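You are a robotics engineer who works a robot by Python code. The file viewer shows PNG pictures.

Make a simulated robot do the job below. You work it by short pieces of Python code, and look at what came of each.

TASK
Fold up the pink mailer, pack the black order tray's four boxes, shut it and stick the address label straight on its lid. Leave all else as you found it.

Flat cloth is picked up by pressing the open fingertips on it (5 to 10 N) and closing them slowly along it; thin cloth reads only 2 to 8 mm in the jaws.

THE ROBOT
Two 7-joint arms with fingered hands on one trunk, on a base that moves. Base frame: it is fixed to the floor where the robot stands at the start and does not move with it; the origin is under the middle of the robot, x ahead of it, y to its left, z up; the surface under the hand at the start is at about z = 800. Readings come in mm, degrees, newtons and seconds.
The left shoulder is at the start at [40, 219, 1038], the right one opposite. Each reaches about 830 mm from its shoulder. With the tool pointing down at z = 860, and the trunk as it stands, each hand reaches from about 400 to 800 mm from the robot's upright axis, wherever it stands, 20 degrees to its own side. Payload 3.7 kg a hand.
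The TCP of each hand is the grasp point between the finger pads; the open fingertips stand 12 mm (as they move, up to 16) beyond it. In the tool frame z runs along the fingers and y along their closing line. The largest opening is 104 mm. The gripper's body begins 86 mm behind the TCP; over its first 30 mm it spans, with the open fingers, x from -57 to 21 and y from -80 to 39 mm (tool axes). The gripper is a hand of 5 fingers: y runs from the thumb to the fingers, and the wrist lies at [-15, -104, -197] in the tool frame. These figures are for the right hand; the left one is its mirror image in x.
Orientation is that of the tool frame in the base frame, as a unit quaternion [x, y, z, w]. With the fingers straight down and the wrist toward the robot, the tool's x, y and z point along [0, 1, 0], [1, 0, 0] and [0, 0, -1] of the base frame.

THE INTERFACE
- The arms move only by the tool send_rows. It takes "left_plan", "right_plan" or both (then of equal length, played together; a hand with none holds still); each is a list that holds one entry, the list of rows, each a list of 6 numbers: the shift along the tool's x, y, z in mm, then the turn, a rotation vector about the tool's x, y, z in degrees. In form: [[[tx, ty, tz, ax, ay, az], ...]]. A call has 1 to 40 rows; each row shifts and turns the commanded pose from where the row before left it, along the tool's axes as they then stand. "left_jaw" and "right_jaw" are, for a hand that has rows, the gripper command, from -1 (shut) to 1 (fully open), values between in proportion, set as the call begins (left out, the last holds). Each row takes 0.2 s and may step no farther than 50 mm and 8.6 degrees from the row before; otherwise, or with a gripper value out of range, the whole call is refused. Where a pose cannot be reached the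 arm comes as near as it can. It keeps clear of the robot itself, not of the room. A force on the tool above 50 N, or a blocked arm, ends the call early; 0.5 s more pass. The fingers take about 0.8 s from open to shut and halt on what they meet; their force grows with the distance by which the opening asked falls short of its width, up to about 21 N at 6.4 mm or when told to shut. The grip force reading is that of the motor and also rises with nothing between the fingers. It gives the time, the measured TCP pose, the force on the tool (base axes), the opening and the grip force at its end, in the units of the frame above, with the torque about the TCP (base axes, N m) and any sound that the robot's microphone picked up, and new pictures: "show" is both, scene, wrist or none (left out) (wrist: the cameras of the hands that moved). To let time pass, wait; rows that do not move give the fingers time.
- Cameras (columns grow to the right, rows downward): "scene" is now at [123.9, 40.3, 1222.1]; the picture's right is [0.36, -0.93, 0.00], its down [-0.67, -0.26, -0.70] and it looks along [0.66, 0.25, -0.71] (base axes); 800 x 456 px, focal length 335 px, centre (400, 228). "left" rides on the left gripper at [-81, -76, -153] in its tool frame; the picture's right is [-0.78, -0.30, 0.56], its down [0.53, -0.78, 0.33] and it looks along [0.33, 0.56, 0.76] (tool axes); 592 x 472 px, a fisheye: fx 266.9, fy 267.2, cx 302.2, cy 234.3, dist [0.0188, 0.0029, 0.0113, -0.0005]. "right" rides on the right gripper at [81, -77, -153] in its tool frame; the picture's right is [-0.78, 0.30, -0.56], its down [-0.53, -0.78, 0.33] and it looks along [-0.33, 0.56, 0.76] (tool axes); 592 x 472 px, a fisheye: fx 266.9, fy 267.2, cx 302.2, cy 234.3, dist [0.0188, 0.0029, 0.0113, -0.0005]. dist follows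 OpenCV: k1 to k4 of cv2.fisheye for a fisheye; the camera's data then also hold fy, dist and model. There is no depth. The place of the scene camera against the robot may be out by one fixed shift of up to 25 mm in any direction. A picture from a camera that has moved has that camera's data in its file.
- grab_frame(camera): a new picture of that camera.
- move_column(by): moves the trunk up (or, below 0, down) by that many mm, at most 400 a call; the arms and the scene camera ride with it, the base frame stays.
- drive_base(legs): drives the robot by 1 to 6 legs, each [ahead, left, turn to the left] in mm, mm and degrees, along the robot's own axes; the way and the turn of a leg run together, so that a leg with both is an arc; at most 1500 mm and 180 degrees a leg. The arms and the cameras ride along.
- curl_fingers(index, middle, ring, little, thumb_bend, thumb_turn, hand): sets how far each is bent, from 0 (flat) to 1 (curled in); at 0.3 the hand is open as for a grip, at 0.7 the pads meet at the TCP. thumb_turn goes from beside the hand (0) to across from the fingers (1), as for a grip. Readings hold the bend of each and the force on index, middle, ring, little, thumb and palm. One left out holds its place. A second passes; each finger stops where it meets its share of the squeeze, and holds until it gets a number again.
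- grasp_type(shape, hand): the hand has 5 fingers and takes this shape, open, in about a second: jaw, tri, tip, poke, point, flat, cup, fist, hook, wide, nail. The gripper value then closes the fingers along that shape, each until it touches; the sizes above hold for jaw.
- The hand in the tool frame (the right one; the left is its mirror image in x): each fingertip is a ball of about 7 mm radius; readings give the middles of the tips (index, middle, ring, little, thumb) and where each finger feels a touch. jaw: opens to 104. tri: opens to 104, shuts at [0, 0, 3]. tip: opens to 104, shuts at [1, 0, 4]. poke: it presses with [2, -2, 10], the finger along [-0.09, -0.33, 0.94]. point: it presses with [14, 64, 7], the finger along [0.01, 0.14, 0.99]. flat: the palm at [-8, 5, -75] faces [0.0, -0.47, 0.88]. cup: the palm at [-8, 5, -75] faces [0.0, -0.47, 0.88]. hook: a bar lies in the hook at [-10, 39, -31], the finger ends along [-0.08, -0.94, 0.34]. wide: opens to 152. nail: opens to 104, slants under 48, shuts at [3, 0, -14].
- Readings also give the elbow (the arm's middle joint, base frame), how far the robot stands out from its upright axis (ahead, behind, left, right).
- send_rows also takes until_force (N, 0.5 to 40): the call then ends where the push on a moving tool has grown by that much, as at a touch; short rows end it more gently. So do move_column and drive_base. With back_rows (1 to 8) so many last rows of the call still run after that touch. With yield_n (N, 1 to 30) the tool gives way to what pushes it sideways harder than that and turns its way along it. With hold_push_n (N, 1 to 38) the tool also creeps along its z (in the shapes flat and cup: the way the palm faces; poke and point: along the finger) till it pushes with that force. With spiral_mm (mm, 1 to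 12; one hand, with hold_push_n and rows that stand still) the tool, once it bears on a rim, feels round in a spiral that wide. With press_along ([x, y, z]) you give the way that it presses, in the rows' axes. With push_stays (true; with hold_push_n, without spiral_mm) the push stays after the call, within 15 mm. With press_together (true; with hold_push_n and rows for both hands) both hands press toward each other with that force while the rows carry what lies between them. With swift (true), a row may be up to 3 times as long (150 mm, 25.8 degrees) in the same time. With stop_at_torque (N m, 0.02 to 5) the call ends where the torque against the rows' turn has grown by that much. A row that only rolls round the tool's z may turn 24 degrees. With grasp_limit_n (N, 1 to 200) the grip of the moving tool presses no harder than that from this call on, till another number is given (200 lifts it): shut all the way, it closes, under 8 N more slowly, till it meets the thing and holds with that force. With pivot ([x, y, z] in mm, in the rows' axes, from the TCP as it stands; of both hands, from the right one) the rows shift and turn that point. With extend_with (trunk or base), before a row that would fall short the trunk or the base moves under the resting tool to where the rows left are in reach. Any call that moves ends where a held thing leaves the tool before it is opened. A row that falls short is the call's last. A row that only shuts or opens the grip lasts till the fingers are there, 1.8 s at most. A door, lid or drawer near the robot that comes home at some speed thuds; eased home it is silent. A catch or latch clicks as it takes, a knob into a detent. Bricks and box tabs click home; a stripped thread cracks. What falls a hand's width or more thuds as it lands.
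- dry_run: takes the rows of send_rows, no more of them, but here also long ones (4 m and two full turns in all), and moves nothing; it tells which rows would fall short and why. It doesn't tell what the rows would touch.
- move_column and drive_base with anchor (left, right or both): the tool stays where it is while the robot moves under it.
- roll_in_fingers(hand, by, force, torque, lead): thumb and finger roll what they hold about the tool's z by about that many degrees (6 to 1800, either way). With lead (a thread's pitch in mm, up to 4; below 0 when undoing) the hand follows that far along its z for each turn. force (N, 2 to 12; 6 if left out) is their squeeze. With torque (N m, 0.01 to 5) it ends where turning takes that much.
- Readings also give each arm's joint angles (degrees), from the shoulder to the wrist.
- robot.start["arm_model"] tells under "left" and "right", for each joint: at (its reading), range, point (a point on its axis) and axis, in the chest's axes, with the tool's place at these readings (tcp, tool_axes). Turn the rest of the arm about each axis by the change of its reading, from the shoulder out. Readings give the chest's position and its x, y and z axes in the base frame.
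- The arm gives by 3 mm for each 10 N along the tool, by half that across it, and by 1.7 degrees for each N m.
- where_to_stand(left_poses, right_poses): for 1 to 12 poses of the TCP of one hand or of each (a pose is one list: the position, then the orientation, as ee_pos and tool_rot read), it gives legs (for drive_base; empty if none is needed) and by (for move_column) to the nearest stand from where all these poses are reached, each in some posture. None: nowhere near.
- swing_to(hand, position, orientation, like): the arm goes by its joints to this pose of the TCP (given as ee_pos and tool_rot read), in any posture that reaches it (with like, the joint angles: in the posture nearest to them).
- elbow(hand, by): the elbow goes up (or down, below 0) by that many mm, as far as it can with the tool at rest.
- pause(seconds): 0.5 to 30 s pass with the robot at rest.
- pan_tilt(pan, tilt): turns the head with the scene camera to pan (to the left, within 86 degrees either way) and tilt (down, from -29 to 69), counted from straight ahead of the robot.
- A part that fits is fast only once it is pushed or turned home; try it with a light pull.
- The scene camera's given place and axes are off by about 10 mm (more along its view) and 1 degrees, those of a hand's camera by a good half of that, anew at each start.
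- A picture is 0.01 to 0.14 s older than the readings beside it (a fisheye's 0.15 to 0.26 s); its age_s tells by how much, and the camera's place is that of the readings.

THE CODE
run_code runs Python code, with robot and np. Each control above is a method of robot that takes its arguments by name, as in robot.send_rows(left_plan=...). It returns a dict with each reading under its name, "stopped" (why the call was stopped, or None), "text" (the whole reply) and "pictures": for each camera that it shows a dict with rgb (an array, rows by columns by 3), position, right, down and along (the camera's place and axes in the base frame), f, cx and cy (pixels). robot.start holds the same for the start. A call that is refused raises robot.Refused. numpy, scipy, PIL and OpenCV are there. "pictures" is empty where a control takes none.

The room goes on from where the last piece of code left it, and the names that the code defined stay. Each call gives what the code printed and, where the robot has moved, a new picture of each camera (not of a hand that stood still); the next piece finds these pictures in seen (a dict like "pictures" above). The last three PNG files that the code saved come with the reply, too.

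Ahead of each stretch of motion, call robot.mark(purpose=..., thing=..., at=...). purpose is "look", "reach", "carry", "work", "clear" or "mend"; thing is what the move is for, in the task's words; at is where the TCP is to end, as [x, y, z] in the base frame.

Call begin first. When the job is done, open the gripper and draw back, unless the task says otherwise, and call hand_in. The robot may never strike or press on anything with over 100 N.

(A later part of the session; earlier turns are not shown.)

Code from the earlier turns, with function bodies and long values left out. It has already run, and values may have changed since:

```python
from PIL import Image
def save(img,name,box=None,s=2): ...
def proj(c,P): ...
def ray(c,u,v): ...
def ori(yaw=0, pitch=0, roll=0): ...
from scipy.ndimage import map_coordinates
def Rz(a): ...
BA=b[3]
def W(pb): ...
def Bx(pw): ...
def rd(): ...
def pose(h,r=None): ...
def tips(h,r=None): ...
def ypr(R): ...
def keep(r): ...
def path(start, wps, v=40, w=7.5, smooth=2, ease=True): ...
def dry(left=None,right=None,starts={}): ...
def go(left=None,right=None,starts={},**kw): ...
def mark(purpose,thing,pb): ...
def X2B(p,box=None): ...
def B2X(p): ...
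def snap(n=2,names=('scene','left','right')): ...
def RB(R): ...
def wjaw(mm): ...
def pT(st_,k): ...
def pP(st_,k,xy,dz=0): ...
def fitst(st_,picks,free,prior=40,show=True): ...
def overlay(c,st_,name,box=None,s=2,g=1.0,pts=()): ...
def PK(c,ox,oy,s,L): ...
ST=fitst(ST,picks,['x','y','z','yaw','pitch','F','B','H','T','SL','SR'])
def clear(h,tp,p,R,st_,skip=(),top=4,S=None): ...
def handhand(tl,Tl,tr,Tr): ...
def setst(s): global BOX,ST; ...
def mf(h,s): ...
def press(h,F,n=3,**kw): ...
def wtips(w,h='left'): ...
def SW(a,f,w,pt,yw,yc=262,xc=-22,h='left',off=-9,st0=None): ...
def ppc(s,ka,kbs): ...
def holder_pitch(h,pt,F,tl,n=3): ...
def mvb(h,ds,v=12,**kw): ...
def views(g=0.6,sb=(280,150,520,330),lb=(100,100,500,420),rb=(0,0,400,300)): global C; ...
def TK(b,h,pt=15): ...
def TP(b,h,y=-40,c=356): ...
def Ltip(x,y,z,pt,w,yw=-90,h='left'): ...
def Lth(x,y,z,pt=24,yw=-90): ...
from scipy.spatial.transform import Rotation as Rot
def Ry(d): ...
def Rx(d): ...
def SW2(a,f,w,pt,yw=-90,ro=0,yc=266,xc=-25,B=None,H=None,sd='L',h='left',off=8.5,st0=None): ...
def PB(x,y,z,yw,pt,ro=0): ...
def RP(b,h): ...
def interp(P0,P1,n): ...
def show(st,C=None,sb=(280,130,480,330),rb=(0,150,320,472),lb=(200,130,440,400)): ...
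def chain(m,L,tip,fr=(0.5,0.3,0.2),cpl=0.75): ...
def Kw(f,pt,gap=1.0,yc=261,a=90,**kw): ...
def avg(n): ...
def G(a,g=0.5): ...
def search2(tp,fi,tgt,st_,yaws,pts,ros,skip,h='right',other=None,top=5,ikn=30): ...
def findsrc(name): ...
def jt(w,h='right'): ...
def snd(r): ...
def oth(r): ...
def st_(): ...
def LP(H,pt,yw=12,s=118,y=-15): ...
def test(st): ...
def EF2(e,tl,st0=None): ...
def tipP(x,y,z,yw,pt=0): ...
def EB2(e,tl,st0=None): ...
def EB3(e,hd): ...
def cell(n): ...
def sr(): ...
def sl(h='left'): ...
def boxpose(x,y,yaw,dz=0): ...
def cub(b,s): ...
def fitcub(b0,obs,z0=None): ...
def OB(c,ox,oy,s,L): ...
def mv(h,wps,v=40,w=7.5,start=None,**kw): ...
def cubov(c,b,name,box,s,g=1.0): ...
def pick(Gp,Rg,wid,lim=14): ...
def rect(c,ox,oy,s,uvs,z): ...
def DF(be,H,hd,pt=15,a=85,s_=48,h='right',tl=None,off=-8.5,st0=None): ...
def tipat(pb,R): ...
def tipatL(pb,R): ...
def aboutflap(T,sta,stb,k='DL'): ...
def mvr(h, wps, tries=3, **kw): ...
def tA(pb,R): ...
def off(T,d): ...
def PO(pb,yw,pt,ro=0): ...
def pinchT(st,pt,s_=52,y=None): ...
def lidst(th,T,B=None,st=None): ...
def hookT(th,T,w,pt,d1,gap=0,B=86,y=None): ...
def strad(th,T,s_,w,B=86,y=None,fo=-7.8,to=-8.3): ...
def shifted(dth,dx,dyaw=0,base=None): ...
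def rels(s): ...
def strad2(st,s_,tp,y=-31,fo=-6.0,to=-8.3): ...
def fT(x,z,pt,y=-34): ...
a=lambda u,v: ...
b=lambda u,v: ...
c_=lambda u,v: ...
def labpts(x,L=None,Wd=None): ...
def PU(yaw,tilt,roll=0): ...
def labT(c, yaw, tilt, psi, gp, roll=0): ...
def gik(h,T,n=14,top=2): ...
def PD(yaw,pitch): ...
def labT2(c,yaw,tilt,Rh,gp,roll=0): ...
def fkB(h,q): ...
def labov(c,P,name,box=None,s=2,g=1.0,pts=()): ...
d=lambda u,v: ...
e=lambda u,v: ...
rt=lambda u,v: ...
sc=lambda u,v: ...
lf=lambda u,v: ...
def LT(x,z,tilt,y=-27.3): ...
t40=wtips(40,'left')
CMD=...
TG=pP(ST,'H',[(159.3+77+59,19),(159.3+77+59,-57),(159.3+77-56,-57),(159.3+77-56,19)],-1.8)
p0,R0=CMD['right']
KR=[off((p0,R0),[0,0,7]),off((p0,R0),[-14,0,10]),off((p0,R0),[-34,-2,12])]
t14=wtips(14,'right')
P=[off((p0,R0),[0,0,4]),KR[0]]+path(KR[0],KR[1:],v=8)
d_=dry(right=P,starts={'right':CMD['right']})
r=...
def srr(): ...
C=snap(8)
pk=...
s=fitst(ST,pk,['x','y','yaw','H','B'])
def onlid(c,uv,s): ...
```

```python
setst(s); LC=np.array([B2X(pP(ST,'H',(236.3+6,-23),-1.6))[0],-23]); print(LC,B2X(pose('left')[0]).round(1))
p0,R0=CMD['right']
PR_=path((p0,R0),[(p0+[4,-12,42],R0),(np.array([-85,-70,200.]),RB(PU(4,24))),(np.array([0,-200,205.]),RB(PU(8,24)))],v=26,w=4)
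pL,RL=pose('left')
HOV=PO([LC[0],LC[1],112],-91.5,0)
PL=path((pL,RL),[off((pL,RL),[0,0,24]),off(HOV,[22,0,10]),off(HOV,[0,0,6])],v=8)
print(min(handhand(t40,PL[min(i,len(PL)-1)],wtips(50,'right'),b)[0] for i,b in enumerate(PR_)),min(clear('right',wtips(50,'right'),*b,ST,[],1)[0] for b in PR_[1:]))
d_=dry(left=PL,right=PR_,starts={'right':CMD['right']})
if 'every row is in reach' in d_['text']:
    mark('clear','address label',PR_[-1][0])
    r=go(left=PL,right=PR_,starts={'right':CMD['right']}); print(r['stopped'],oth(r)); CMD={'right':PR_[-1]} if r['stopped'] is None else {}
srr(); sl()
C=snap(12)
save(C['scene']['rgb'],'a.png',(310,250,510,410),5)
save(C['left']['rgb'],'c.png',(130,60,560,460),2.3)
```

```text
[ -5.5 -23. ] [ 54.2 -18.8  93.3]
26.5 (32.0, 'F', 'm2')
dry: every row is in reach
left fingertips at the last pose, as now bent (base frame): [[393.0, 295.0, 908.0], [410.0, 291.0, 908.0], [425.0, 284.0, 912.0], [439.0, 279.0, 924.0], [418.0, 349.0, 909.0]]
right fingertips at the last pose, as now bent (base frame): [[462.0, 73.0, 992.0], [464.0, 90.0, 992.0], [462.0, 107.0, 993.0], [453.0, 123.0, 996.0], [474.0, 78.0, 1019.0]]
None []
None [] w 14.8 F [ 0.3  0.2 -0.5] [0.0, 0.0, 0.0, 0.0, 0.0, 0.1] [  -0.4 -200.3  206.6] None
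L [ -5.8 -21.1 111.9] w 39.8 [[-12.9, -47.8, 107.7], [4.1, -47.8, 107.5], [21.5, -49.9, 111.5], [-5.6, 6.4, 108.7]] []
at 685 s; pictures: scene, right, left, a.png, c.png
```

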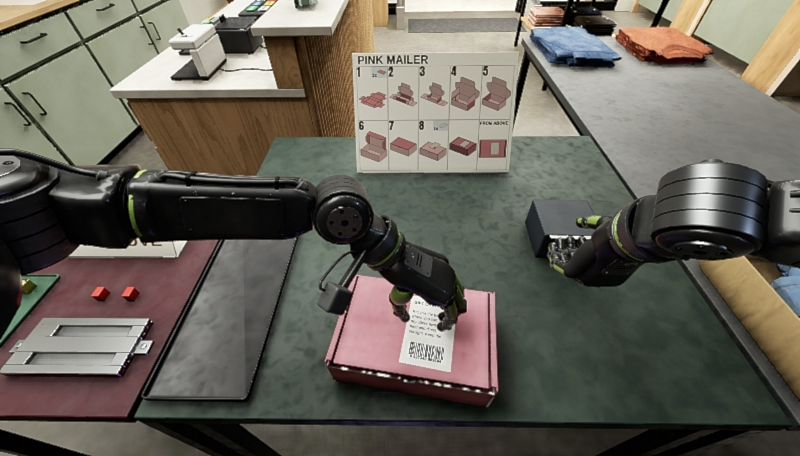

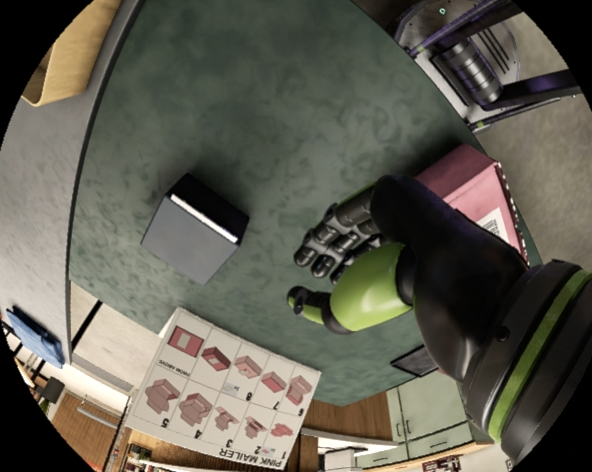

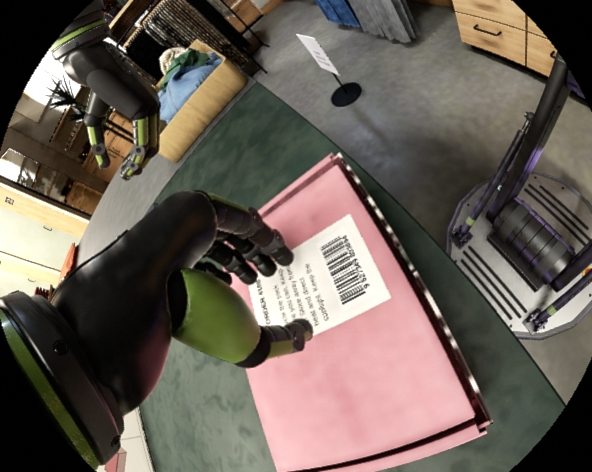

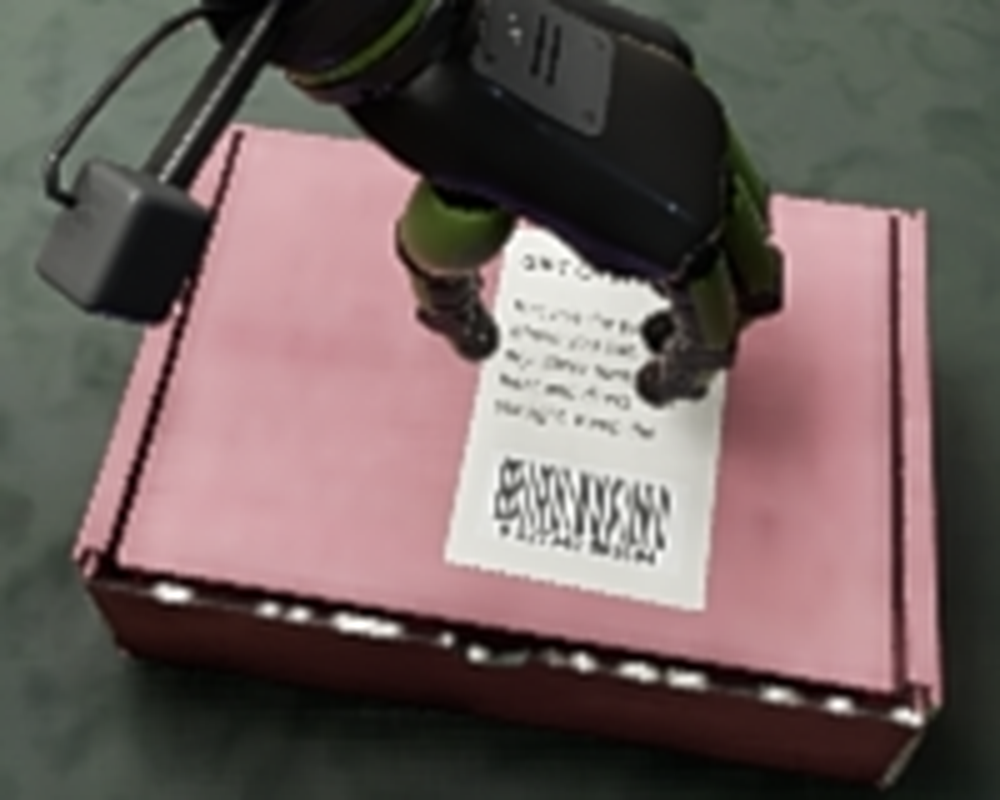

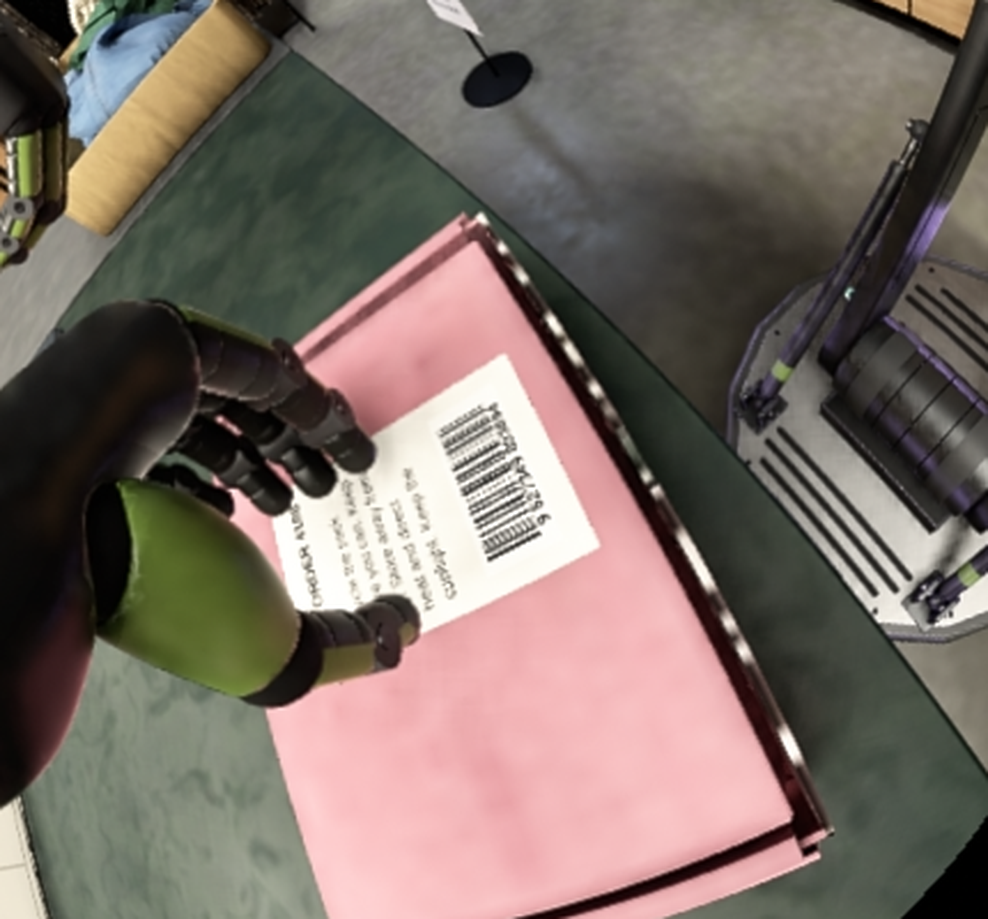

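```python
pk=PK(C['scene'],310,250,5,[('H',(313.3,113),(119,565)),('H',(313.3,-113),(891,693)),('H',(161,-113),(888,215)),('H',(161,113),(245,133)),('base',(-80,123.5),(122,654)),('base',(-80,-123.5),(884,786))])
pk+=PK(C['left'],130,60,2.3,[('H',(313.3,113),(791,819)),('H',(313.3,-113),(476,237)),('F',(-158.8,121),(832,831))])
s=fitst(ST,pk,['x','y','yaw','H','B']); print(180-s['B']-s['H'],pP(s,'base',[(-80,123.5),(-80,-123.5)]).round(0).tolist())
def rectlid(c,s,res=0.25):
    xs=np.arange(90,-95,-res); ys=np.arange(135,-135,-res); X,Y=np.meshgrid(xs,ys,indexing='ij')
    P=pP(s,'H',np.stack([236.3-X,Y],-1).reshape(-1,2),-1.7); uv=proj(c,W(P))
    im=np.stack([map_coordinates(c['rgb'][...,k].astype(float),[uv[:,1]-.5,uv[:,0]-.5],order=3,mode='nearest') for k in range(3)],-1).reshape(*X.shape,3)
    return np.clip(im,0,255),xs,ys
def edgefit(im,xs,ys,axis,pos,rng_,sgn,hw=5):
    g=im[...,1]; out=[]
    for t in np.arange(*rng_,2.):
        if axis=='x': j=np.argmin(abs(ys-t)); m=abs(xs-pos)<hw; pr=g[m,max(j-4,0):j+5].mean(1); cs=xs[m]
        else: i=np.argmin(abs(xs-t)); m=abs(ys-pos)<hw; pr=g[max(i-4,0):i+5,m].mean(0); cs=ys[m]
        d=np.gradient(pr,cs)*sgn; k=d.argmax(); wv=np.clip(d-0.5*d[k],0,None)*(abs(cs-cs[k])<3); out.append((t,(wv*cs).sum()/wv.sum()))
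    o=np.array(out); a,b=np.polyfit(o[:,0],o[:,1],1); return round(float(np.degrees(np.arctan(a))*(-1 if axis=='x' else 1)),2),round(float(np.polyval([a,b],o[:,0].mean())),1),round(float(np.std(o[:,1]-a*o[:,0]-b)),2)
for nm,fn in (('scene','a.png'),('left','c.png')):
    im,xs,ys=rectlid(C[nm],s); Image.fromarray(im.astype(np.uint8)).save(fn)
    print(nm,'lid front',edgefit(im,xs,ys,'x',-77,(-100,100),1),'label near',edgefit(im,xs,ys,'x',-62,(-55,12),1),'label left',edgefit(im,xs,ys,'y',16,(-58,-15),-1),'label right',edgefit(im,xs,ys,'y',-61,(-58,-10),1),'lid left',edgefit(im,xs,ys,'y',113,(-70,-5),-1,3.5),'lid right',edgefit(im,xs,ys,'y',-113,(-70,10),1,3.5))
```

```text
{'x': -82.1, 'y': 40.2, 'yaw': -8.6, 'H': 88.5, 'B': 92.8} res [1.  1.8 1.6 0.8 0.5 1.1 1.2 2.4 1.5]
-1.2322524668173571 [[-143.0, 174.0, 2.0], [-180.0, -70.0, 2.0]]
scene lid front (0.01, -78.8, 0.18) label near (-2.14, -64.0, 0.19) label left (-1.94, 17.8, 0.18) label right (-2.18, -58.5, 0.21) lid left (-0.02, 114.2, 0.11) lid right (-0.35, -111.0, 0.08)
left lid front (-0.13, -77.6, 0.06) label near (-2.09, -63.4, 0.08) label left (-2.1, 16.0, 0.06) label right (-2.32, -60.9, 0.07) lid left (-0.06, 112.9, 0.04) lid right (-0.6, -112.7, 0.09)
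at 685 s; pictures: a.png, c.png
```

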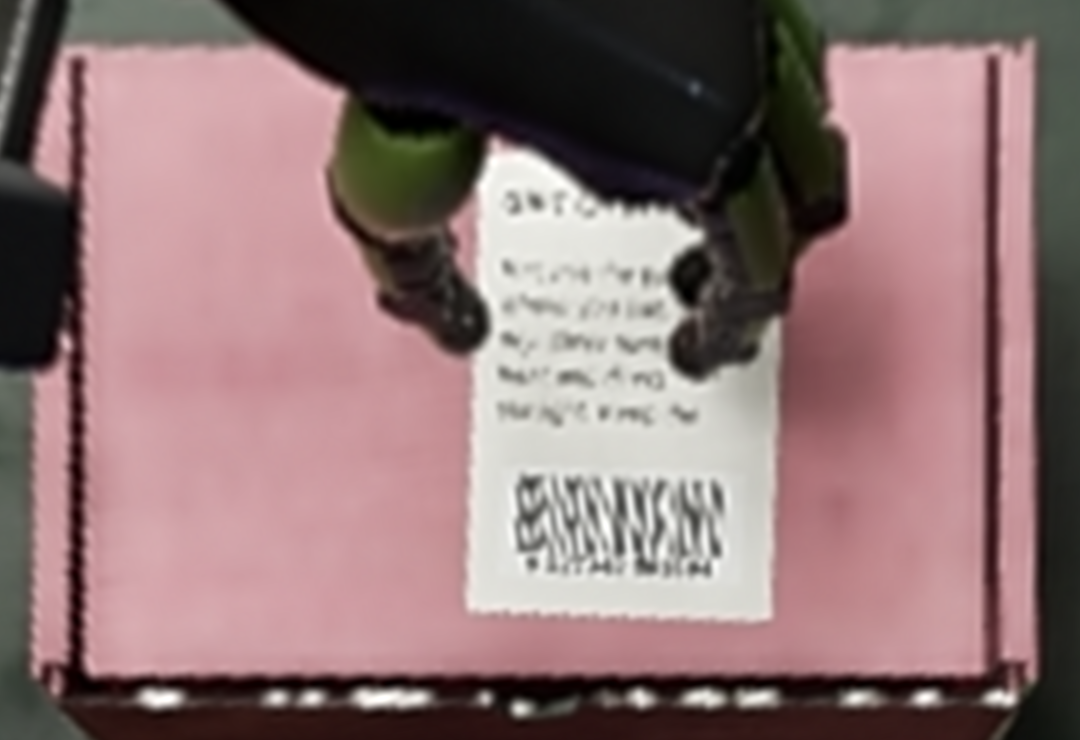

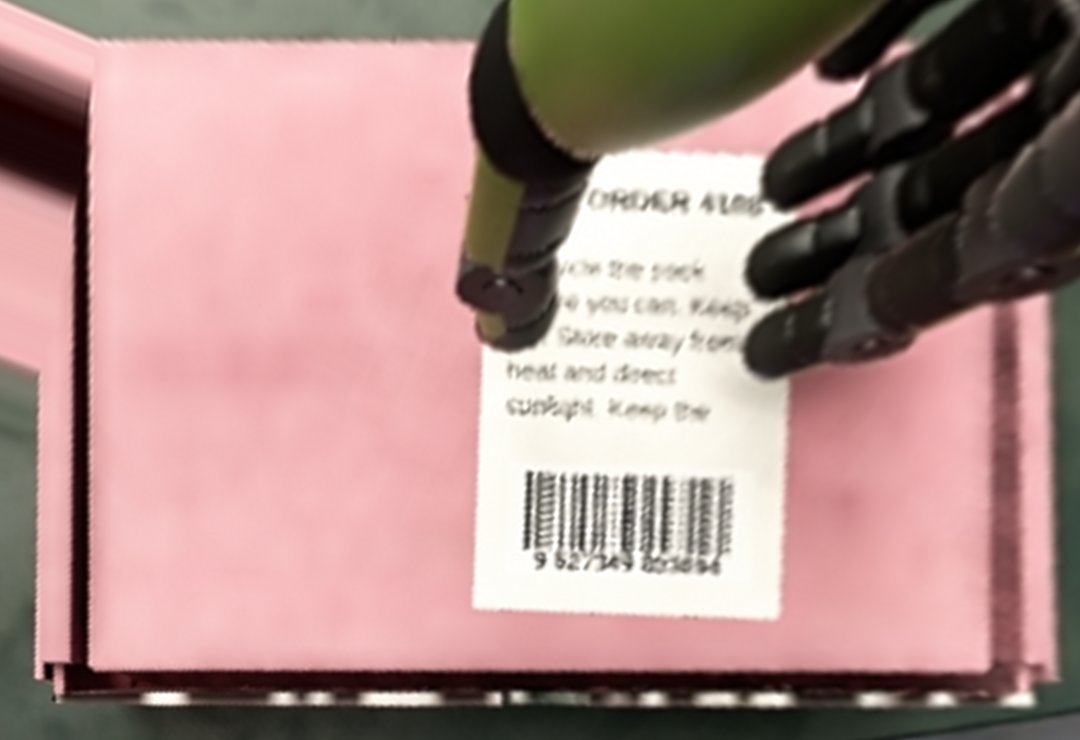

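```python
setst(s)
def lidz(x): return B2X(pP(ST,'H',(236.3-x,0),-1.6))[2]
def dab(x,y,F=9,pt=-1):
    z=lidz(x)+11.5; T=PO([x,y,z],-92,pt); CMD['left']=None; p,R=pose('left'); zc=B2X(p)[2]
    w=([off((p,R),[0,0,z+9-zc])] if zc<z+5 else [])+[off(T,[0,0,8])]
    mark('work','press the address label onto the lid',T[0])
    r=mv('left',w,v=14)
    if r['stopped']: return r
    r=mv('left',[off(T,[0,0,-7])],v=3.5,until_force=F)
    print((x,y),B2X(pose('left')[0]).round(1),r['left_finger forces'],r['left_wrist_force'],[None if t is None else B2X(pose('left')[0]+pose('left')[1]@np.array(t)).round(0).tolist() for t in r.get('left_touch',[])])
    return r
r=dab(-7,-22); r=dab(-46,-21)
C=snap(4)
overlay(C['scene'],ST,'a.png',(310,250,510,410),5)
labov(C['left'],[],'c.png',(130,60,560,460),2.3)
```

```text
stopped in row 6 (left hand): the force on the tool changed by as much as was asked; the commanded pose now lies on the row's line, as far along as the tool got ["stopped in row 6 (left hand): the force on the tool changed by as much as was asked; the commanded pose now lies on the row's line, as far along as the tool got"]
(-7, -22) [ -8.5 -24.   91.5] [0.0, 1.2, 0.1, 0.0, 0.1, 0.0] [1.0, -0.5, 1.1] [None, [5.0, -49.0, 79.0], None, None, None]
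stopped in row 6 (left hand): the force on the tool changed by as much as was asked; the commanded pose now lies on the row's line, as far along as the tool got ["stopped in row 6 (left hand): the force on the tool changed by as much as was asked; the commanded pose now lies on the row's line, as far along as the tool got"]
(-46, -21) [-44.2 -20.   90.5] [0.7, 1.6, 0.1, 0.0, 0.0, 0.0] [0.2, 0.5, 2.6] [[-55.0, -49.0, 77.0], [-31.0, -45.0, 78.0], None, None, None]
at 691 s; pictures: scene, left, a.png, c.png
```

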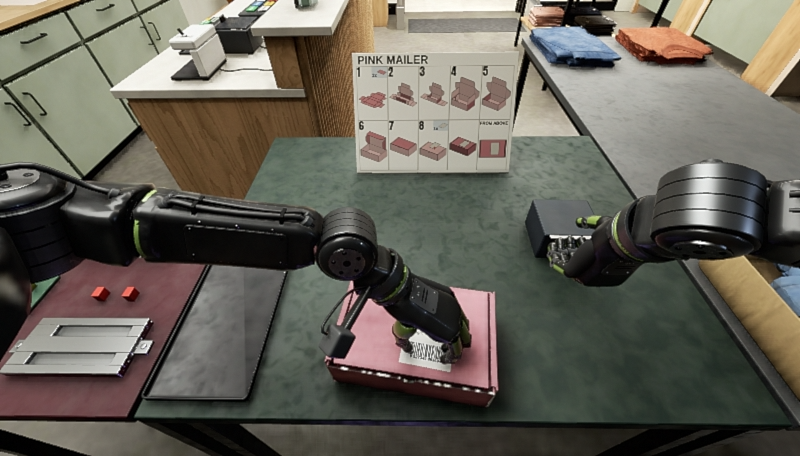

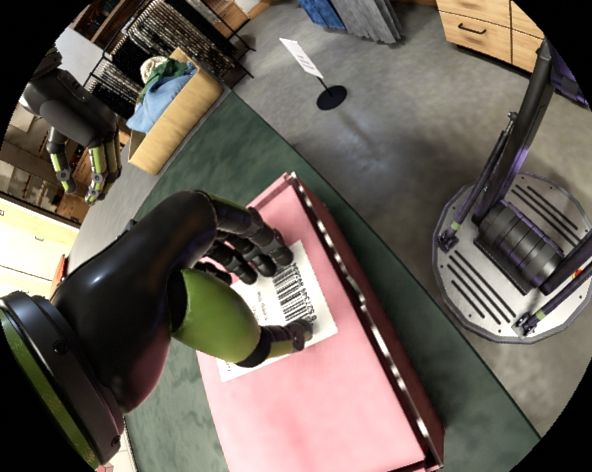

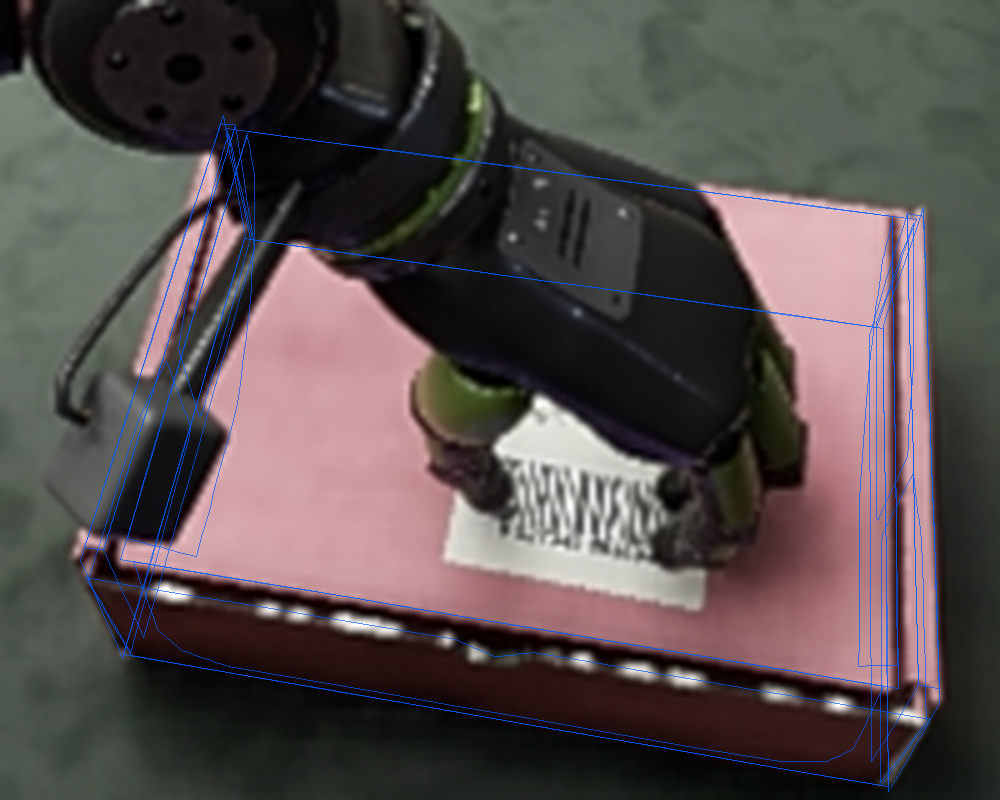

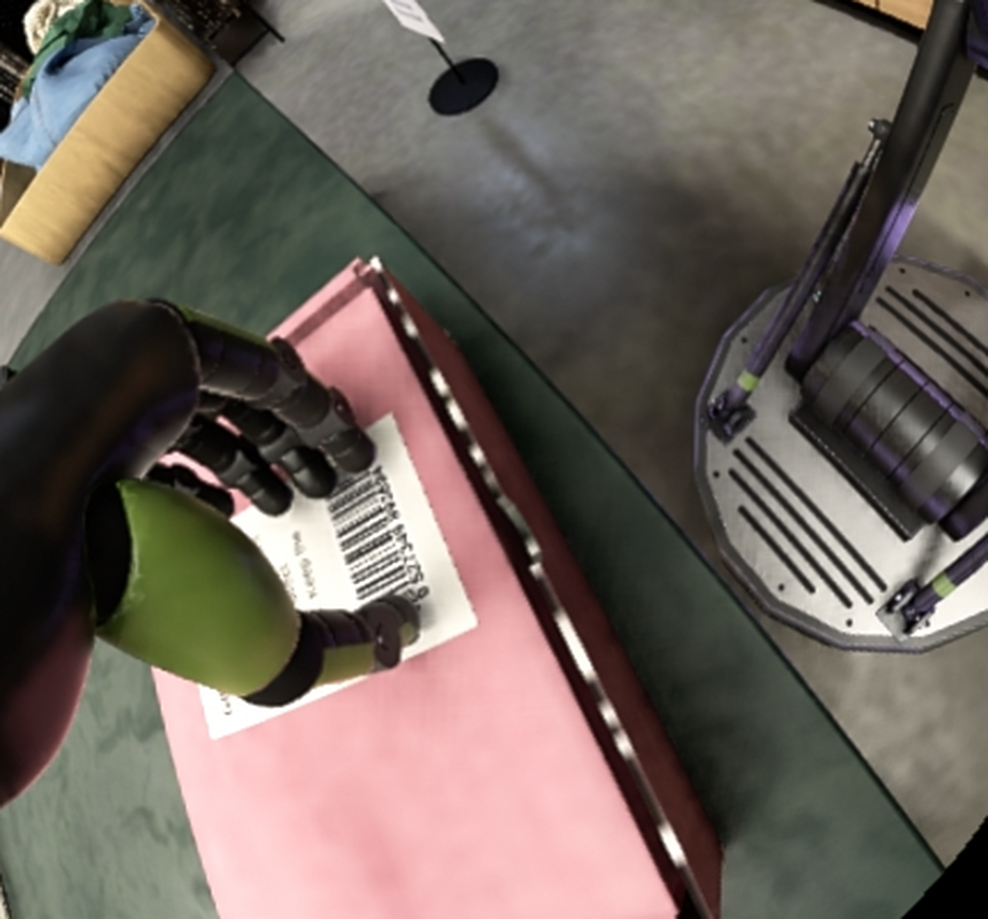

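```python
def hp(F=12,n=5,dpitch=0):
    p,R=pose('left'); d=(np.array([0,0,-1.0])@R).tolist()
    rows=[[0.,0.,0.,float(dpitch)/2,0.,0.]]*2+[[0.]*6]*(n-2) if dpitch else [[0.]*6]*n
    r=keep(robot.send_rows(left_plan=[rows],hold_push_n=F,press_along=d)); CMD['left']=None
    print(r['stopped'],B2X(pose('left')[0]).round(1),ypr(pose('left')[1]),r['left_finger forces'],r['left_wrist_force'],[None if t is None else B2X(pose('left')[0]+pose('left')[1]@np.array(t)).round(0).tolist() for t in r.get('left_touch',[])])
    return r
R1=RB(ori(-92,-1,0)); R2=RB(ori(-92,0,0)); dp=Rot.from_matrix(R1.T@R2).as_rotvec(degrees=True); print(dp,ypr(pose('left')[1]))
r=hp(12,5,dp[0]*1.0)
```

```text
[-1. -0. -0.] [-100.9   -1.3    0.1]
None [-45.6 -20.7  90.8] [-100.8   -0.2   -0.2] [1.3, 7.6, 0.1, 0.0, 3.7, 0.0] [-1.3, 1.2, 12.8] [[-57.0, -48.0, 79.0], [-33.0, -45.0, 79.0], None, None, [-48.0, 11.0, 80.0]]
at 692 s; pictures: scene
```

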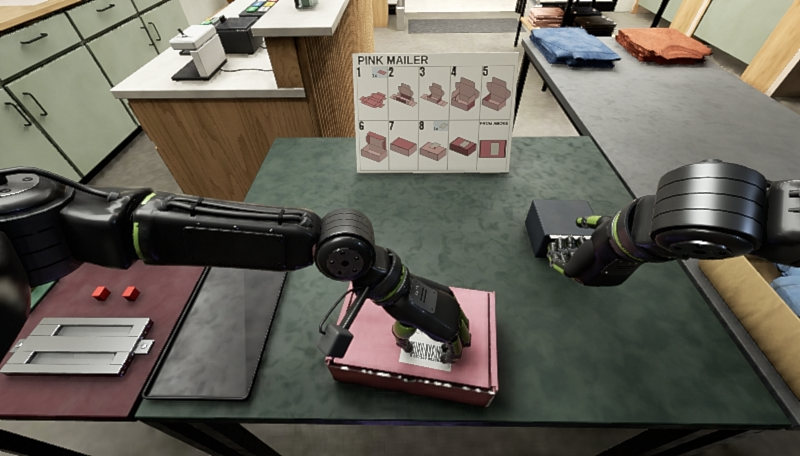

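```python
p,R=pose('left'); mark('work','press the address label onto the lid',X2B([-44,-9,91]))
r=mv('left',[off((p,R),[0,0,13])],v=10)
for i,x in enumerate((-46,-9,30)):
    if r['stopped']: break
    z=lidz(x)+11.0; T=PO([x,-8.5-0.035*(x+6),z],-92,0.5); CMD['left']=None; p,R=pose('left')
    w=([off((p,R),[0,0,12])] if i else [])+[off(T,[0,0,9]),off(T,[0,0,1.5])]
    mark('work','press the address label onto the lid',T[0])
    r=mv('left',w,v=11,**({'left_jaw':wjaw(13)} if i==0 else {}))
    if r['stopped']: break
    r=hp(11,5)
C=snap(4)
overlay(C['scene'],ST,'a.png',(310,250,510,410),5)
labov(C['left'],[],'c.png',(130,60,560,460),2.3)
```

```text
None [-45.6  -7.9  91. ] [-100.2    0.2    0.1] [0.0, 0.2, 0.0, 0.0, 10.9, 0.0] [0.1, 1.8, 10.6] [None, None, None, None, [-49.0, 9.0, 79.0]]
None [-9.7 -9.1 91.2] [-100.8    0.5   -0. ] [0.0, 0.1, 0.0, 0.0, 10.5, 0.0] [-1.8, 2.9, 10.3] [None, None, None, None, [-13.0, 8.0, 79.0]]
None [30.3 -9.1 92.8] [-100.8    0.4    0.2] [0.1, 0.0, 0.0, 0.1, 10.5, 0.1] [-1.4, 3.3, 10.2] [None, None, None, None, [27.0, 9.0, 81.0]]
at 702 s; pictures: scene, left, a.png, c.png
```

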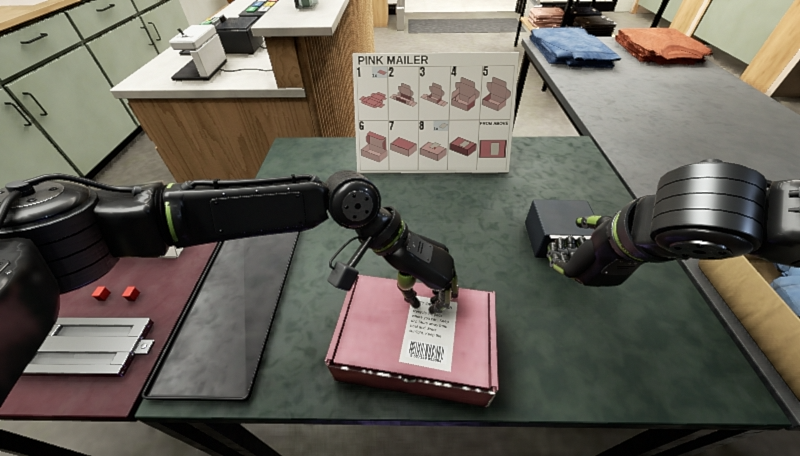

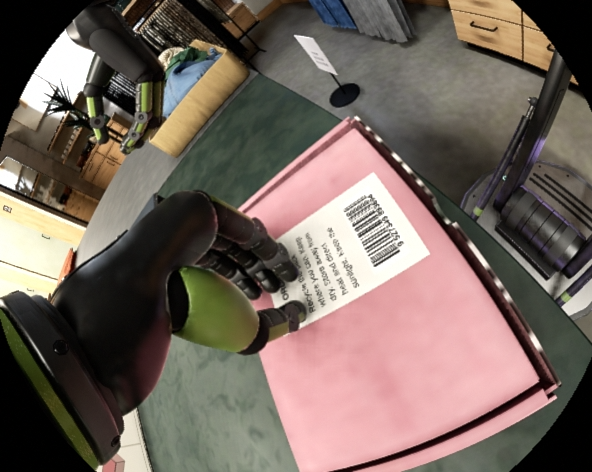

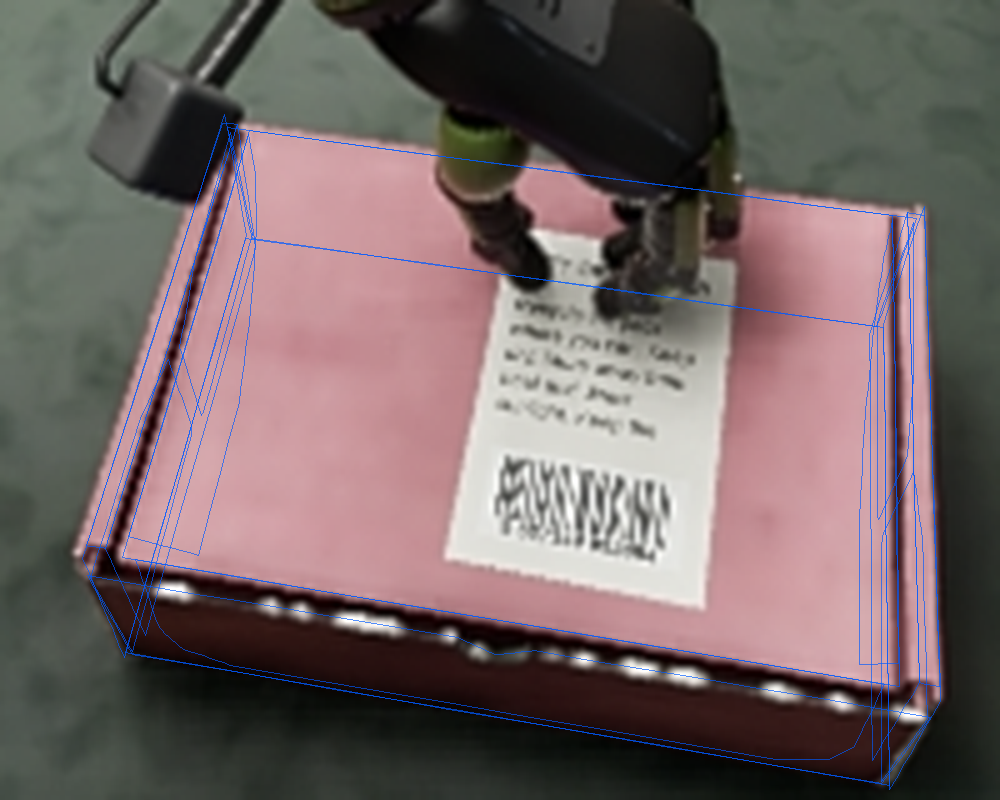

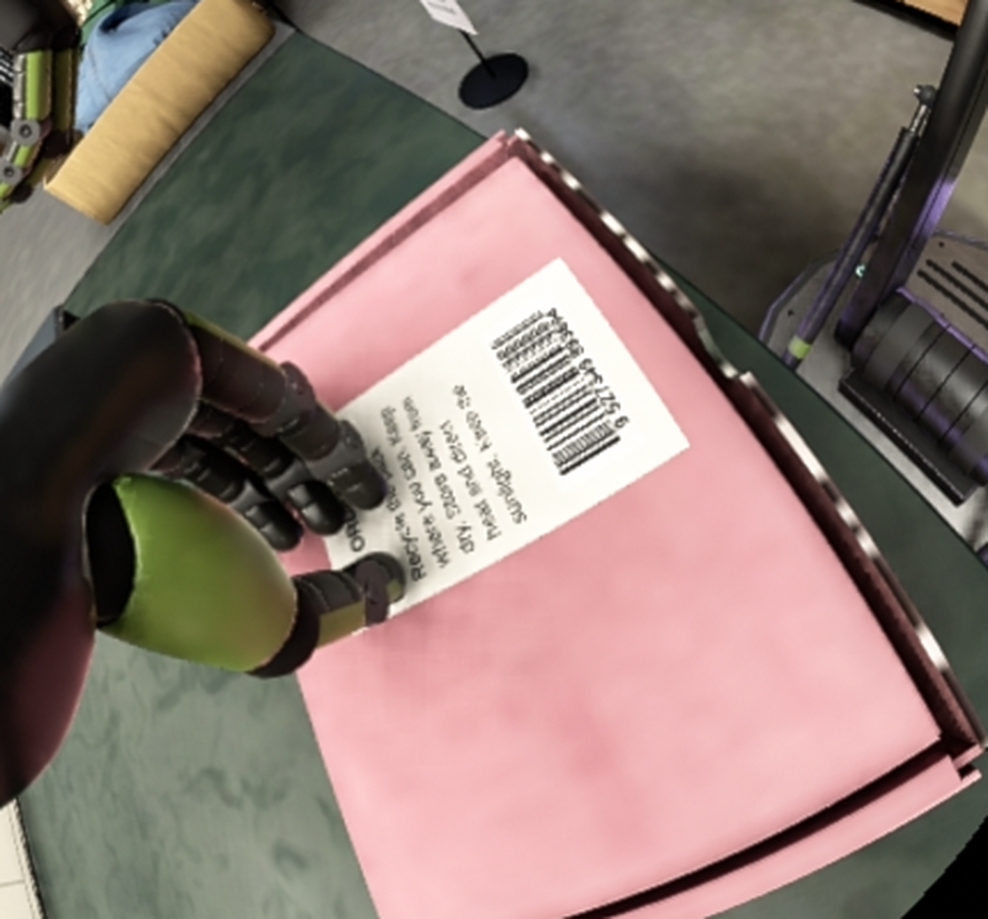

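```python
import inspect
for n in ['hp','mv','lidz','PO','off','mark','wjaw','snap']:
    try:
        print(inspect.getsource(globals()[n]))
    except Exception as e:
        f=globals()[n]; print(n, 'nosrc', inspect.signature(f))
print(ST, CMD['left'] is None)
print(np.round(pose('left'),1))
```

```text
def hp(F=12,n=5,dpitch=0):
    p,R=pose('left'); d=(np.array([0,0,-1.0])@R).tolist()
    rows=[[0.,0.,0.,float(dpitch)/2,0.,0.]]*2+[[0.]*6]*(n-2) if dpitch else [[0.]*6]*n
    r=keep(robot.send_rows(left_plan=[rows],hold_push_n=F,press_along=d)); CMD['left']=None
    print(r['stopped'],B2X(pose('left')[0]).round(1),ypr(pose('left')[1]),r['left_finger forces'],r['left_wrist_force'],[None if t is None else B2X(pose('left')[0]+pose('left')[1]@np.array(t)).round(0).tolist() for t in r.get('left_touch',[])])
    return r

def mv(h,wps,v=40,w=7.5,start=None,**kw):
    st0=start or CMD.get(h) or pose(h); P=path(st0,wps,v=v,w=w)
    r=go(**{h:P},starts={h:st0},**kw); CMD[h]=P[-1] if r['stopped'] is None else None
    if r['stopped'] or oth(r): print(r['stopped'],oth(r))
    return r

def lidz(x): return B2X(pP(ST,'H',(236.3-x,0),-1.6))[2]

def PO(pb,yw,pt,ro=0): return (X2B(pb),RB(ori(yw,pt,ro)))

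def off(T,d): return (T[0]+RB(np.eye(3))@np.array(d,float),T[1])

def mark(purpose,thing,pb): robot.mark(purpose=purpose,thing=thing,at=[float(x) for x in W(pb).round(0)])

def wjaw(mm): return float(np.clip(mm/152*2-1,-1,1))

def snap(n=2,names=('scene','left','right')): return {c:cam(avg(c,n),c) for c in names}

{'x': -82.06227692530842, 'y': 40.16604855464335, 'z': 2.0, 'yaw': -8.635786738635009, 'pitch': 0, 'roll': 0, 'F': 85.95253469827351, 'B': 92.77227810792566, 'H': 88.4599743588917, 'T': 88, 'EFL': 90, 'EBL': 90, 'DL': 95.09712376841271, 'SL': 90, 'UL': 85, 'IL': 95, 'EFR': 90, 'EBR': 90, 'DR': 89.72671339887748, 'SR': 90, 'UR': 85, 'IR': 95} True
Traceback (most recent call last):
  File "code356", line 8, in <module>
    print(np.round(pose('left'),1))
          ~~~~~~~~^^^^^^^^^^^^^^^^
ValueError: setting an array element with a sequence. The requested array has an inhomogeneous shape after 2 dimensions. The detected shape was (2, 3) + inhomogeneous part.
at 702 s; pictures: none, as the robot has not moved
```

```python
print([ (x,round(lidz(x),1)) for x in (35,-5,-43)])
print(B2X(pose('left')[0]).round(1), ypr(pose('left')[1]))
print(np.round([B2X(t) for t in tips('left')],1))
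```

```text
[(35, np.float64(81.9)), (-5, np.float64(81.0)), (-43, np.float64(80.2))]
[30.3 -9.1 92.8] [-100.8    0.4    0.2]
[[ 23.7 -22.5  89.4]
 [ 41.7 -22.7  88.2]
 [ 57.8 -25.1  92.8]
 [ 72.5 -26.5 104.8]
 [ 29.6   6.1  90. ]]
at 702 s; pictures: none, as the robot has not moved
```

```python
for x in (33,-5,-43):
    T=PO([x,-39.5,lidz(x)+11],-92,0.5)
    mark('work','press the address label onto the lid',T[0])
    CMD['left']=None; p,R=pose('left')
    r=mv('left',[off((p,R),[0,0,12]),off(T,[0,0,9]),off(T,[0,0,1.5])],v=11)
    if r['stopped']: break
    r=hp(11,5)
    if r['stopped']: break
```

```text
None [ 33.2 -41.   92.6] [-100.7    0.3    0.2] [0.0, 0.1, 0.1, 0.0, 11.1, 0.0] [-1.1, 2.6, 10.9] [None, None, None, None, [30.0, -23.0, 80.0]]
None [ -5.4 -39.5  92.2] [-100.4    0.9   -0.3] [0.0, 0.0, 0.0, 0.1, 11.3, 0.0] [0.1, 1.0, 10.9] [None, None, None, None, [-9.0, -21.0, 79.0]]
None [-43.2 -39.6  90.3] [-100.7    0.3    0.1] [0.0, 0.1, 0.0, 0.0, 12.0, 0.0] [-0.6, 2.3, 12.4] [None, None, None, None, [-47.0, -21.0, 79.0]]
at 710 s; pictures: scene, left
```

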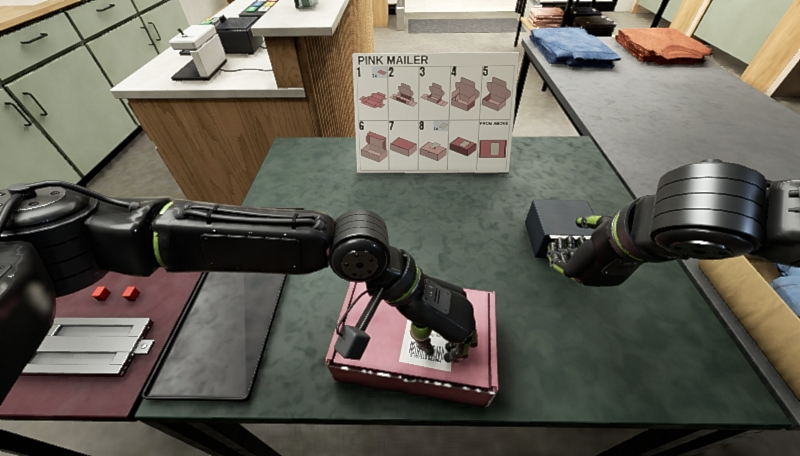

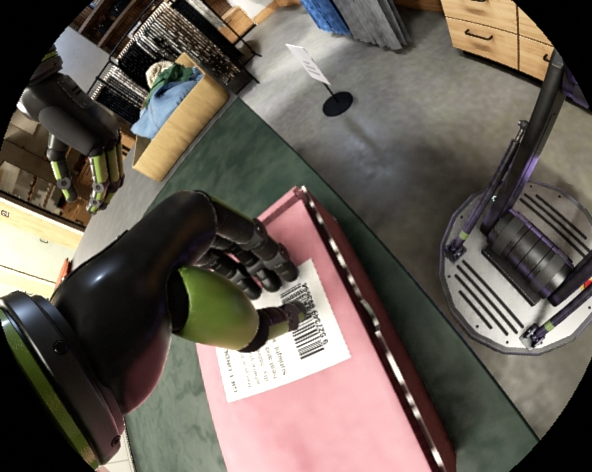

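```python
x=37
T=PO([x,-65,lidz(x)+11.5],-92,4)
mark('work','press the address label onto the lid',T[0])
CMD['left']=None; p,R=pose('left')
r=mv('left',[off((p,R),[0,0,13]),off(T,[0,0,10]),off(T,[0,0,2])],v=16)
if not r['stopped']:
    r=hp(10,5)
print(np.round([B2X(t) for t in tips('left')],1))
```

```text
None [ 39.4 -64.4  92.7] [-100.7    4.2   -0. ] [0.0, 0.1, 0.1, 0.1, 10.5, 0.0] [-0.1, 2.6, 9.6] [None, None, None, None, [36.0, -48.0, 80.0]]
[[ 32.3 -76.7  89.5]
 [ 49.2 -79.   89.8]
 [ 66.9 -80.4  93.6]
 [ 81.6 -80.9 105.6]
 [ 39.  -51.   88.5]]
at 714 s; pictures: scene, left
```

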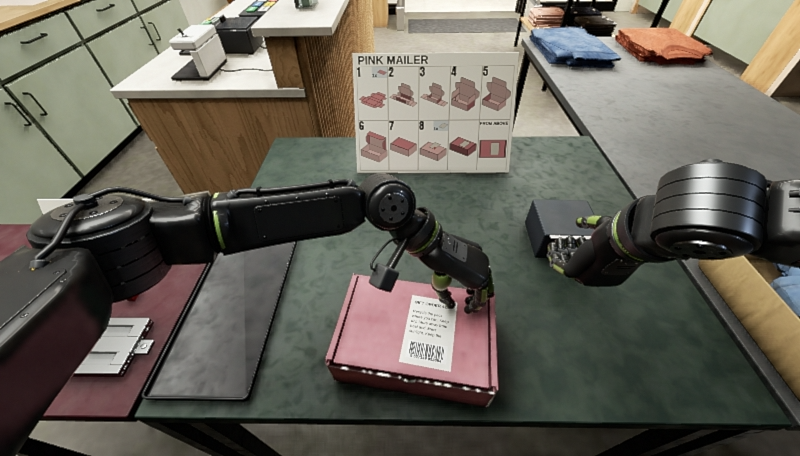

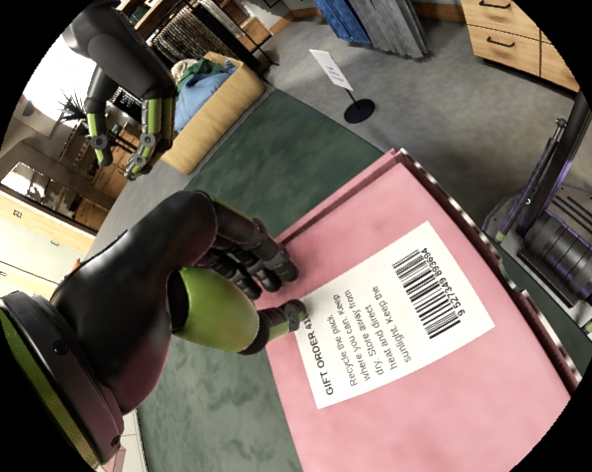

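```python
p,R=pose('left')
OUT=[off((p,R),[0,0,40]),off((p,R),[0,60,110]),PO([20,200,220],-80,10)]
P=path((p,R),OUT,v=40)
print(len(P))
print(dry(left=P))
print('right', Bx(pose('right')[0]).round(0), np.round([Bx(t) for t in tips('right')],0))
r=rd(); print({k:r[k] for k in r if 'open' in k or 'elbow' in k})
```

```text
10
dry: every row is in reach
left fingertips at the last pose, as now bent (base frame): [[483.0, 502.0, 1013.0], [500.0, 499.0, 1013.0], [517.0, 498.0, 1017.0], [532.0, 496.0, 1029.0], [491.0, 528.0, 1009.0]]
{'stopped': None, 'text': 'every row is in reach\nleft fingertips at the last pose, as now bent (base frame): [[483.0, 502.0, 1013.0], [500.0, 499.0, 1013.0], [517.0, 498.0, 1017.0], [532.0, 496.0, 1029.0], [491.0, 528.0, 1009.0]]', 'every row is in reach': '', 'left fingertips at the last pose, as now bent (base frame)': [[483.0, 502.0, 1013.0], [500.0, 499.0, 1013.0], [517.0, 498.0, 1017.0], [532.0, 496.0, 1029.0], [491.0, 528.0, 1009.0]], 'pictures': {}}
right [-424. -540. -593.] [[-424. -546. -608.]
 [-428. -530. -608.]
 [-433. -514. -607.]
 [-448. -500. -603.]
 [-415. -539. -581.]]
{'left_elbow': [407.4, 642.6, 1123.5], 'right_elbow': [150.2, -114.9, 1226.3]}
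at 714 s; pictures: scene
```

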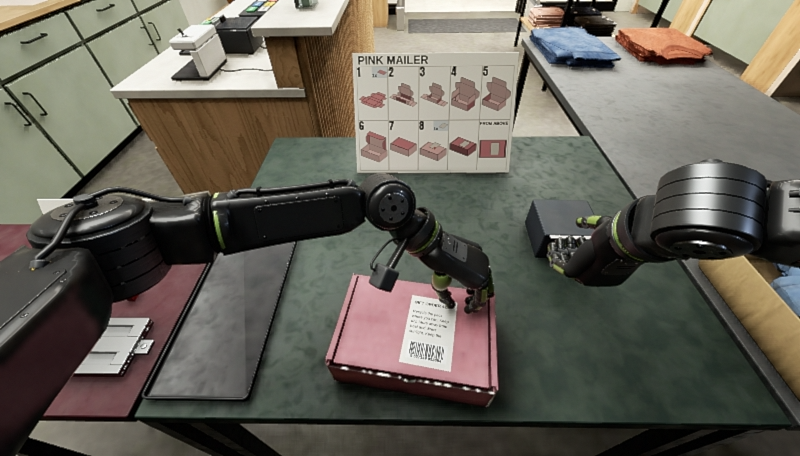

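```python
p,R=pose('left'); END=PO([20,200,220],-80,10)
mark('clear','the pink mailer',END[0])
CMD['left']=None
r=mv('left',[off((p,R),[0,0,30])],v=30)
if not r['stopped']:
    s=CMD['left']; P=path(s,[off(s,[0,50,70]),END],v=40)
    sR=CMD['right']; PR=[sR]*len(P)
    r=go(left=P,right=PR,starts={'left':s,'right':sR},left_jaw=wjaw(105),right_jaw=wjaw(105))
    print(r['stopped'], r['left_wrist_force'], r['right_wrist_force'], r['left_finger forces'], r['right_finger forces'])
    CMD['left']=P[-1] if r['stopped'] is None else None
print(B2X(pose('left')[0]).round(0), pose('right')[0].round(0))
```

```text
None [0.1, -0.2, -0.5] [-0.4, 0.0, -0.1] [0.0, 0.1, 0.1, 0.1, 0.0, 0.0] [0.0, 0.0, 0.0, 0.1, 0.0, 0.0]
[ 17. 200. 214.] [   0. -200.  208.]
at 717 s; pictures: scene, right, left
```

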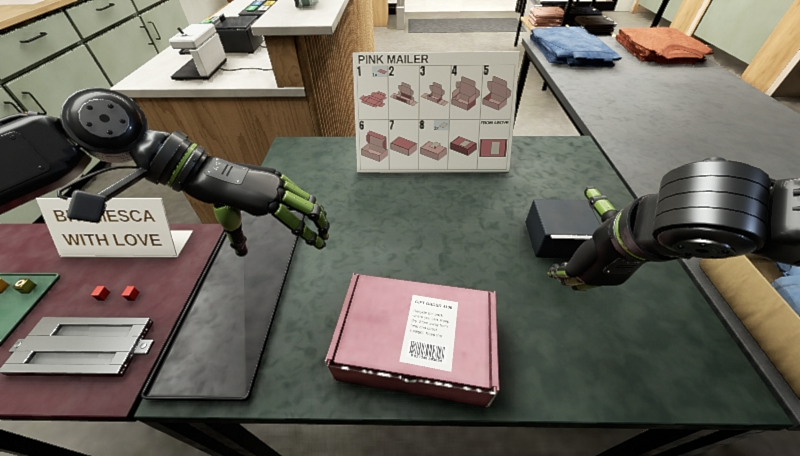

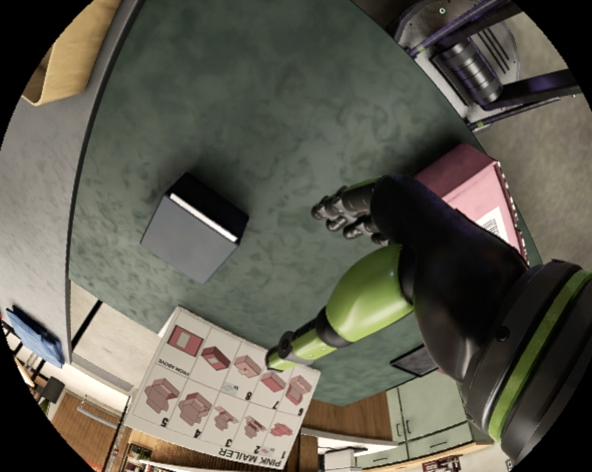

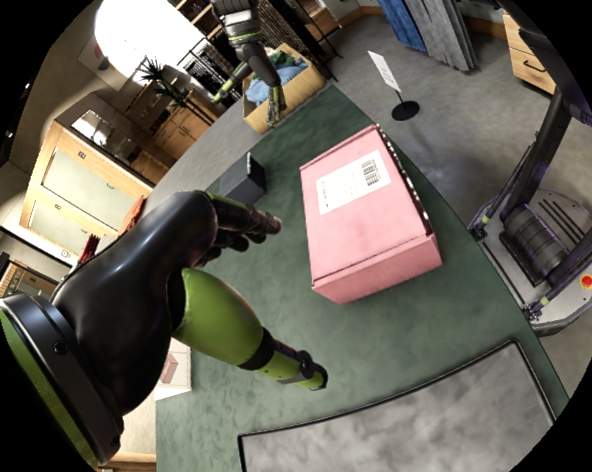

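```python
S=snap(3)
im,xs,ys=rectlid(S['scene'],ST)
Image.fromarray(im.astype(np.uint8)).save('lid.png')
print('label left',edgefit(im,xs,ys,'y',16,(-55,42),-1),'right',edgefit(im,xs,ys,'y',-61,(-55,42),1),'far',edgefit(im,xs,ys,'x',51,(-52,8),-1),'near',edgefit(im,xs,ys,'x',-64,(-52,8),1))
save(S['scene']['rgb'].astype(np.uint8),'box.png',(310,260,520,420),5)
save(S['left']['rgb'].astype(np.uint8),'boxl.png',(280,110,460,315),5)
```

```text
label left (-1.96, 16.8, 0.18) right (-2.0, -59.7, 0.21) far (-1.81, 50.9, 0.24) near (-2.02, -64.0, 0.2)
at 717 s; pictures: lid.png, box.png, boxl.png
```

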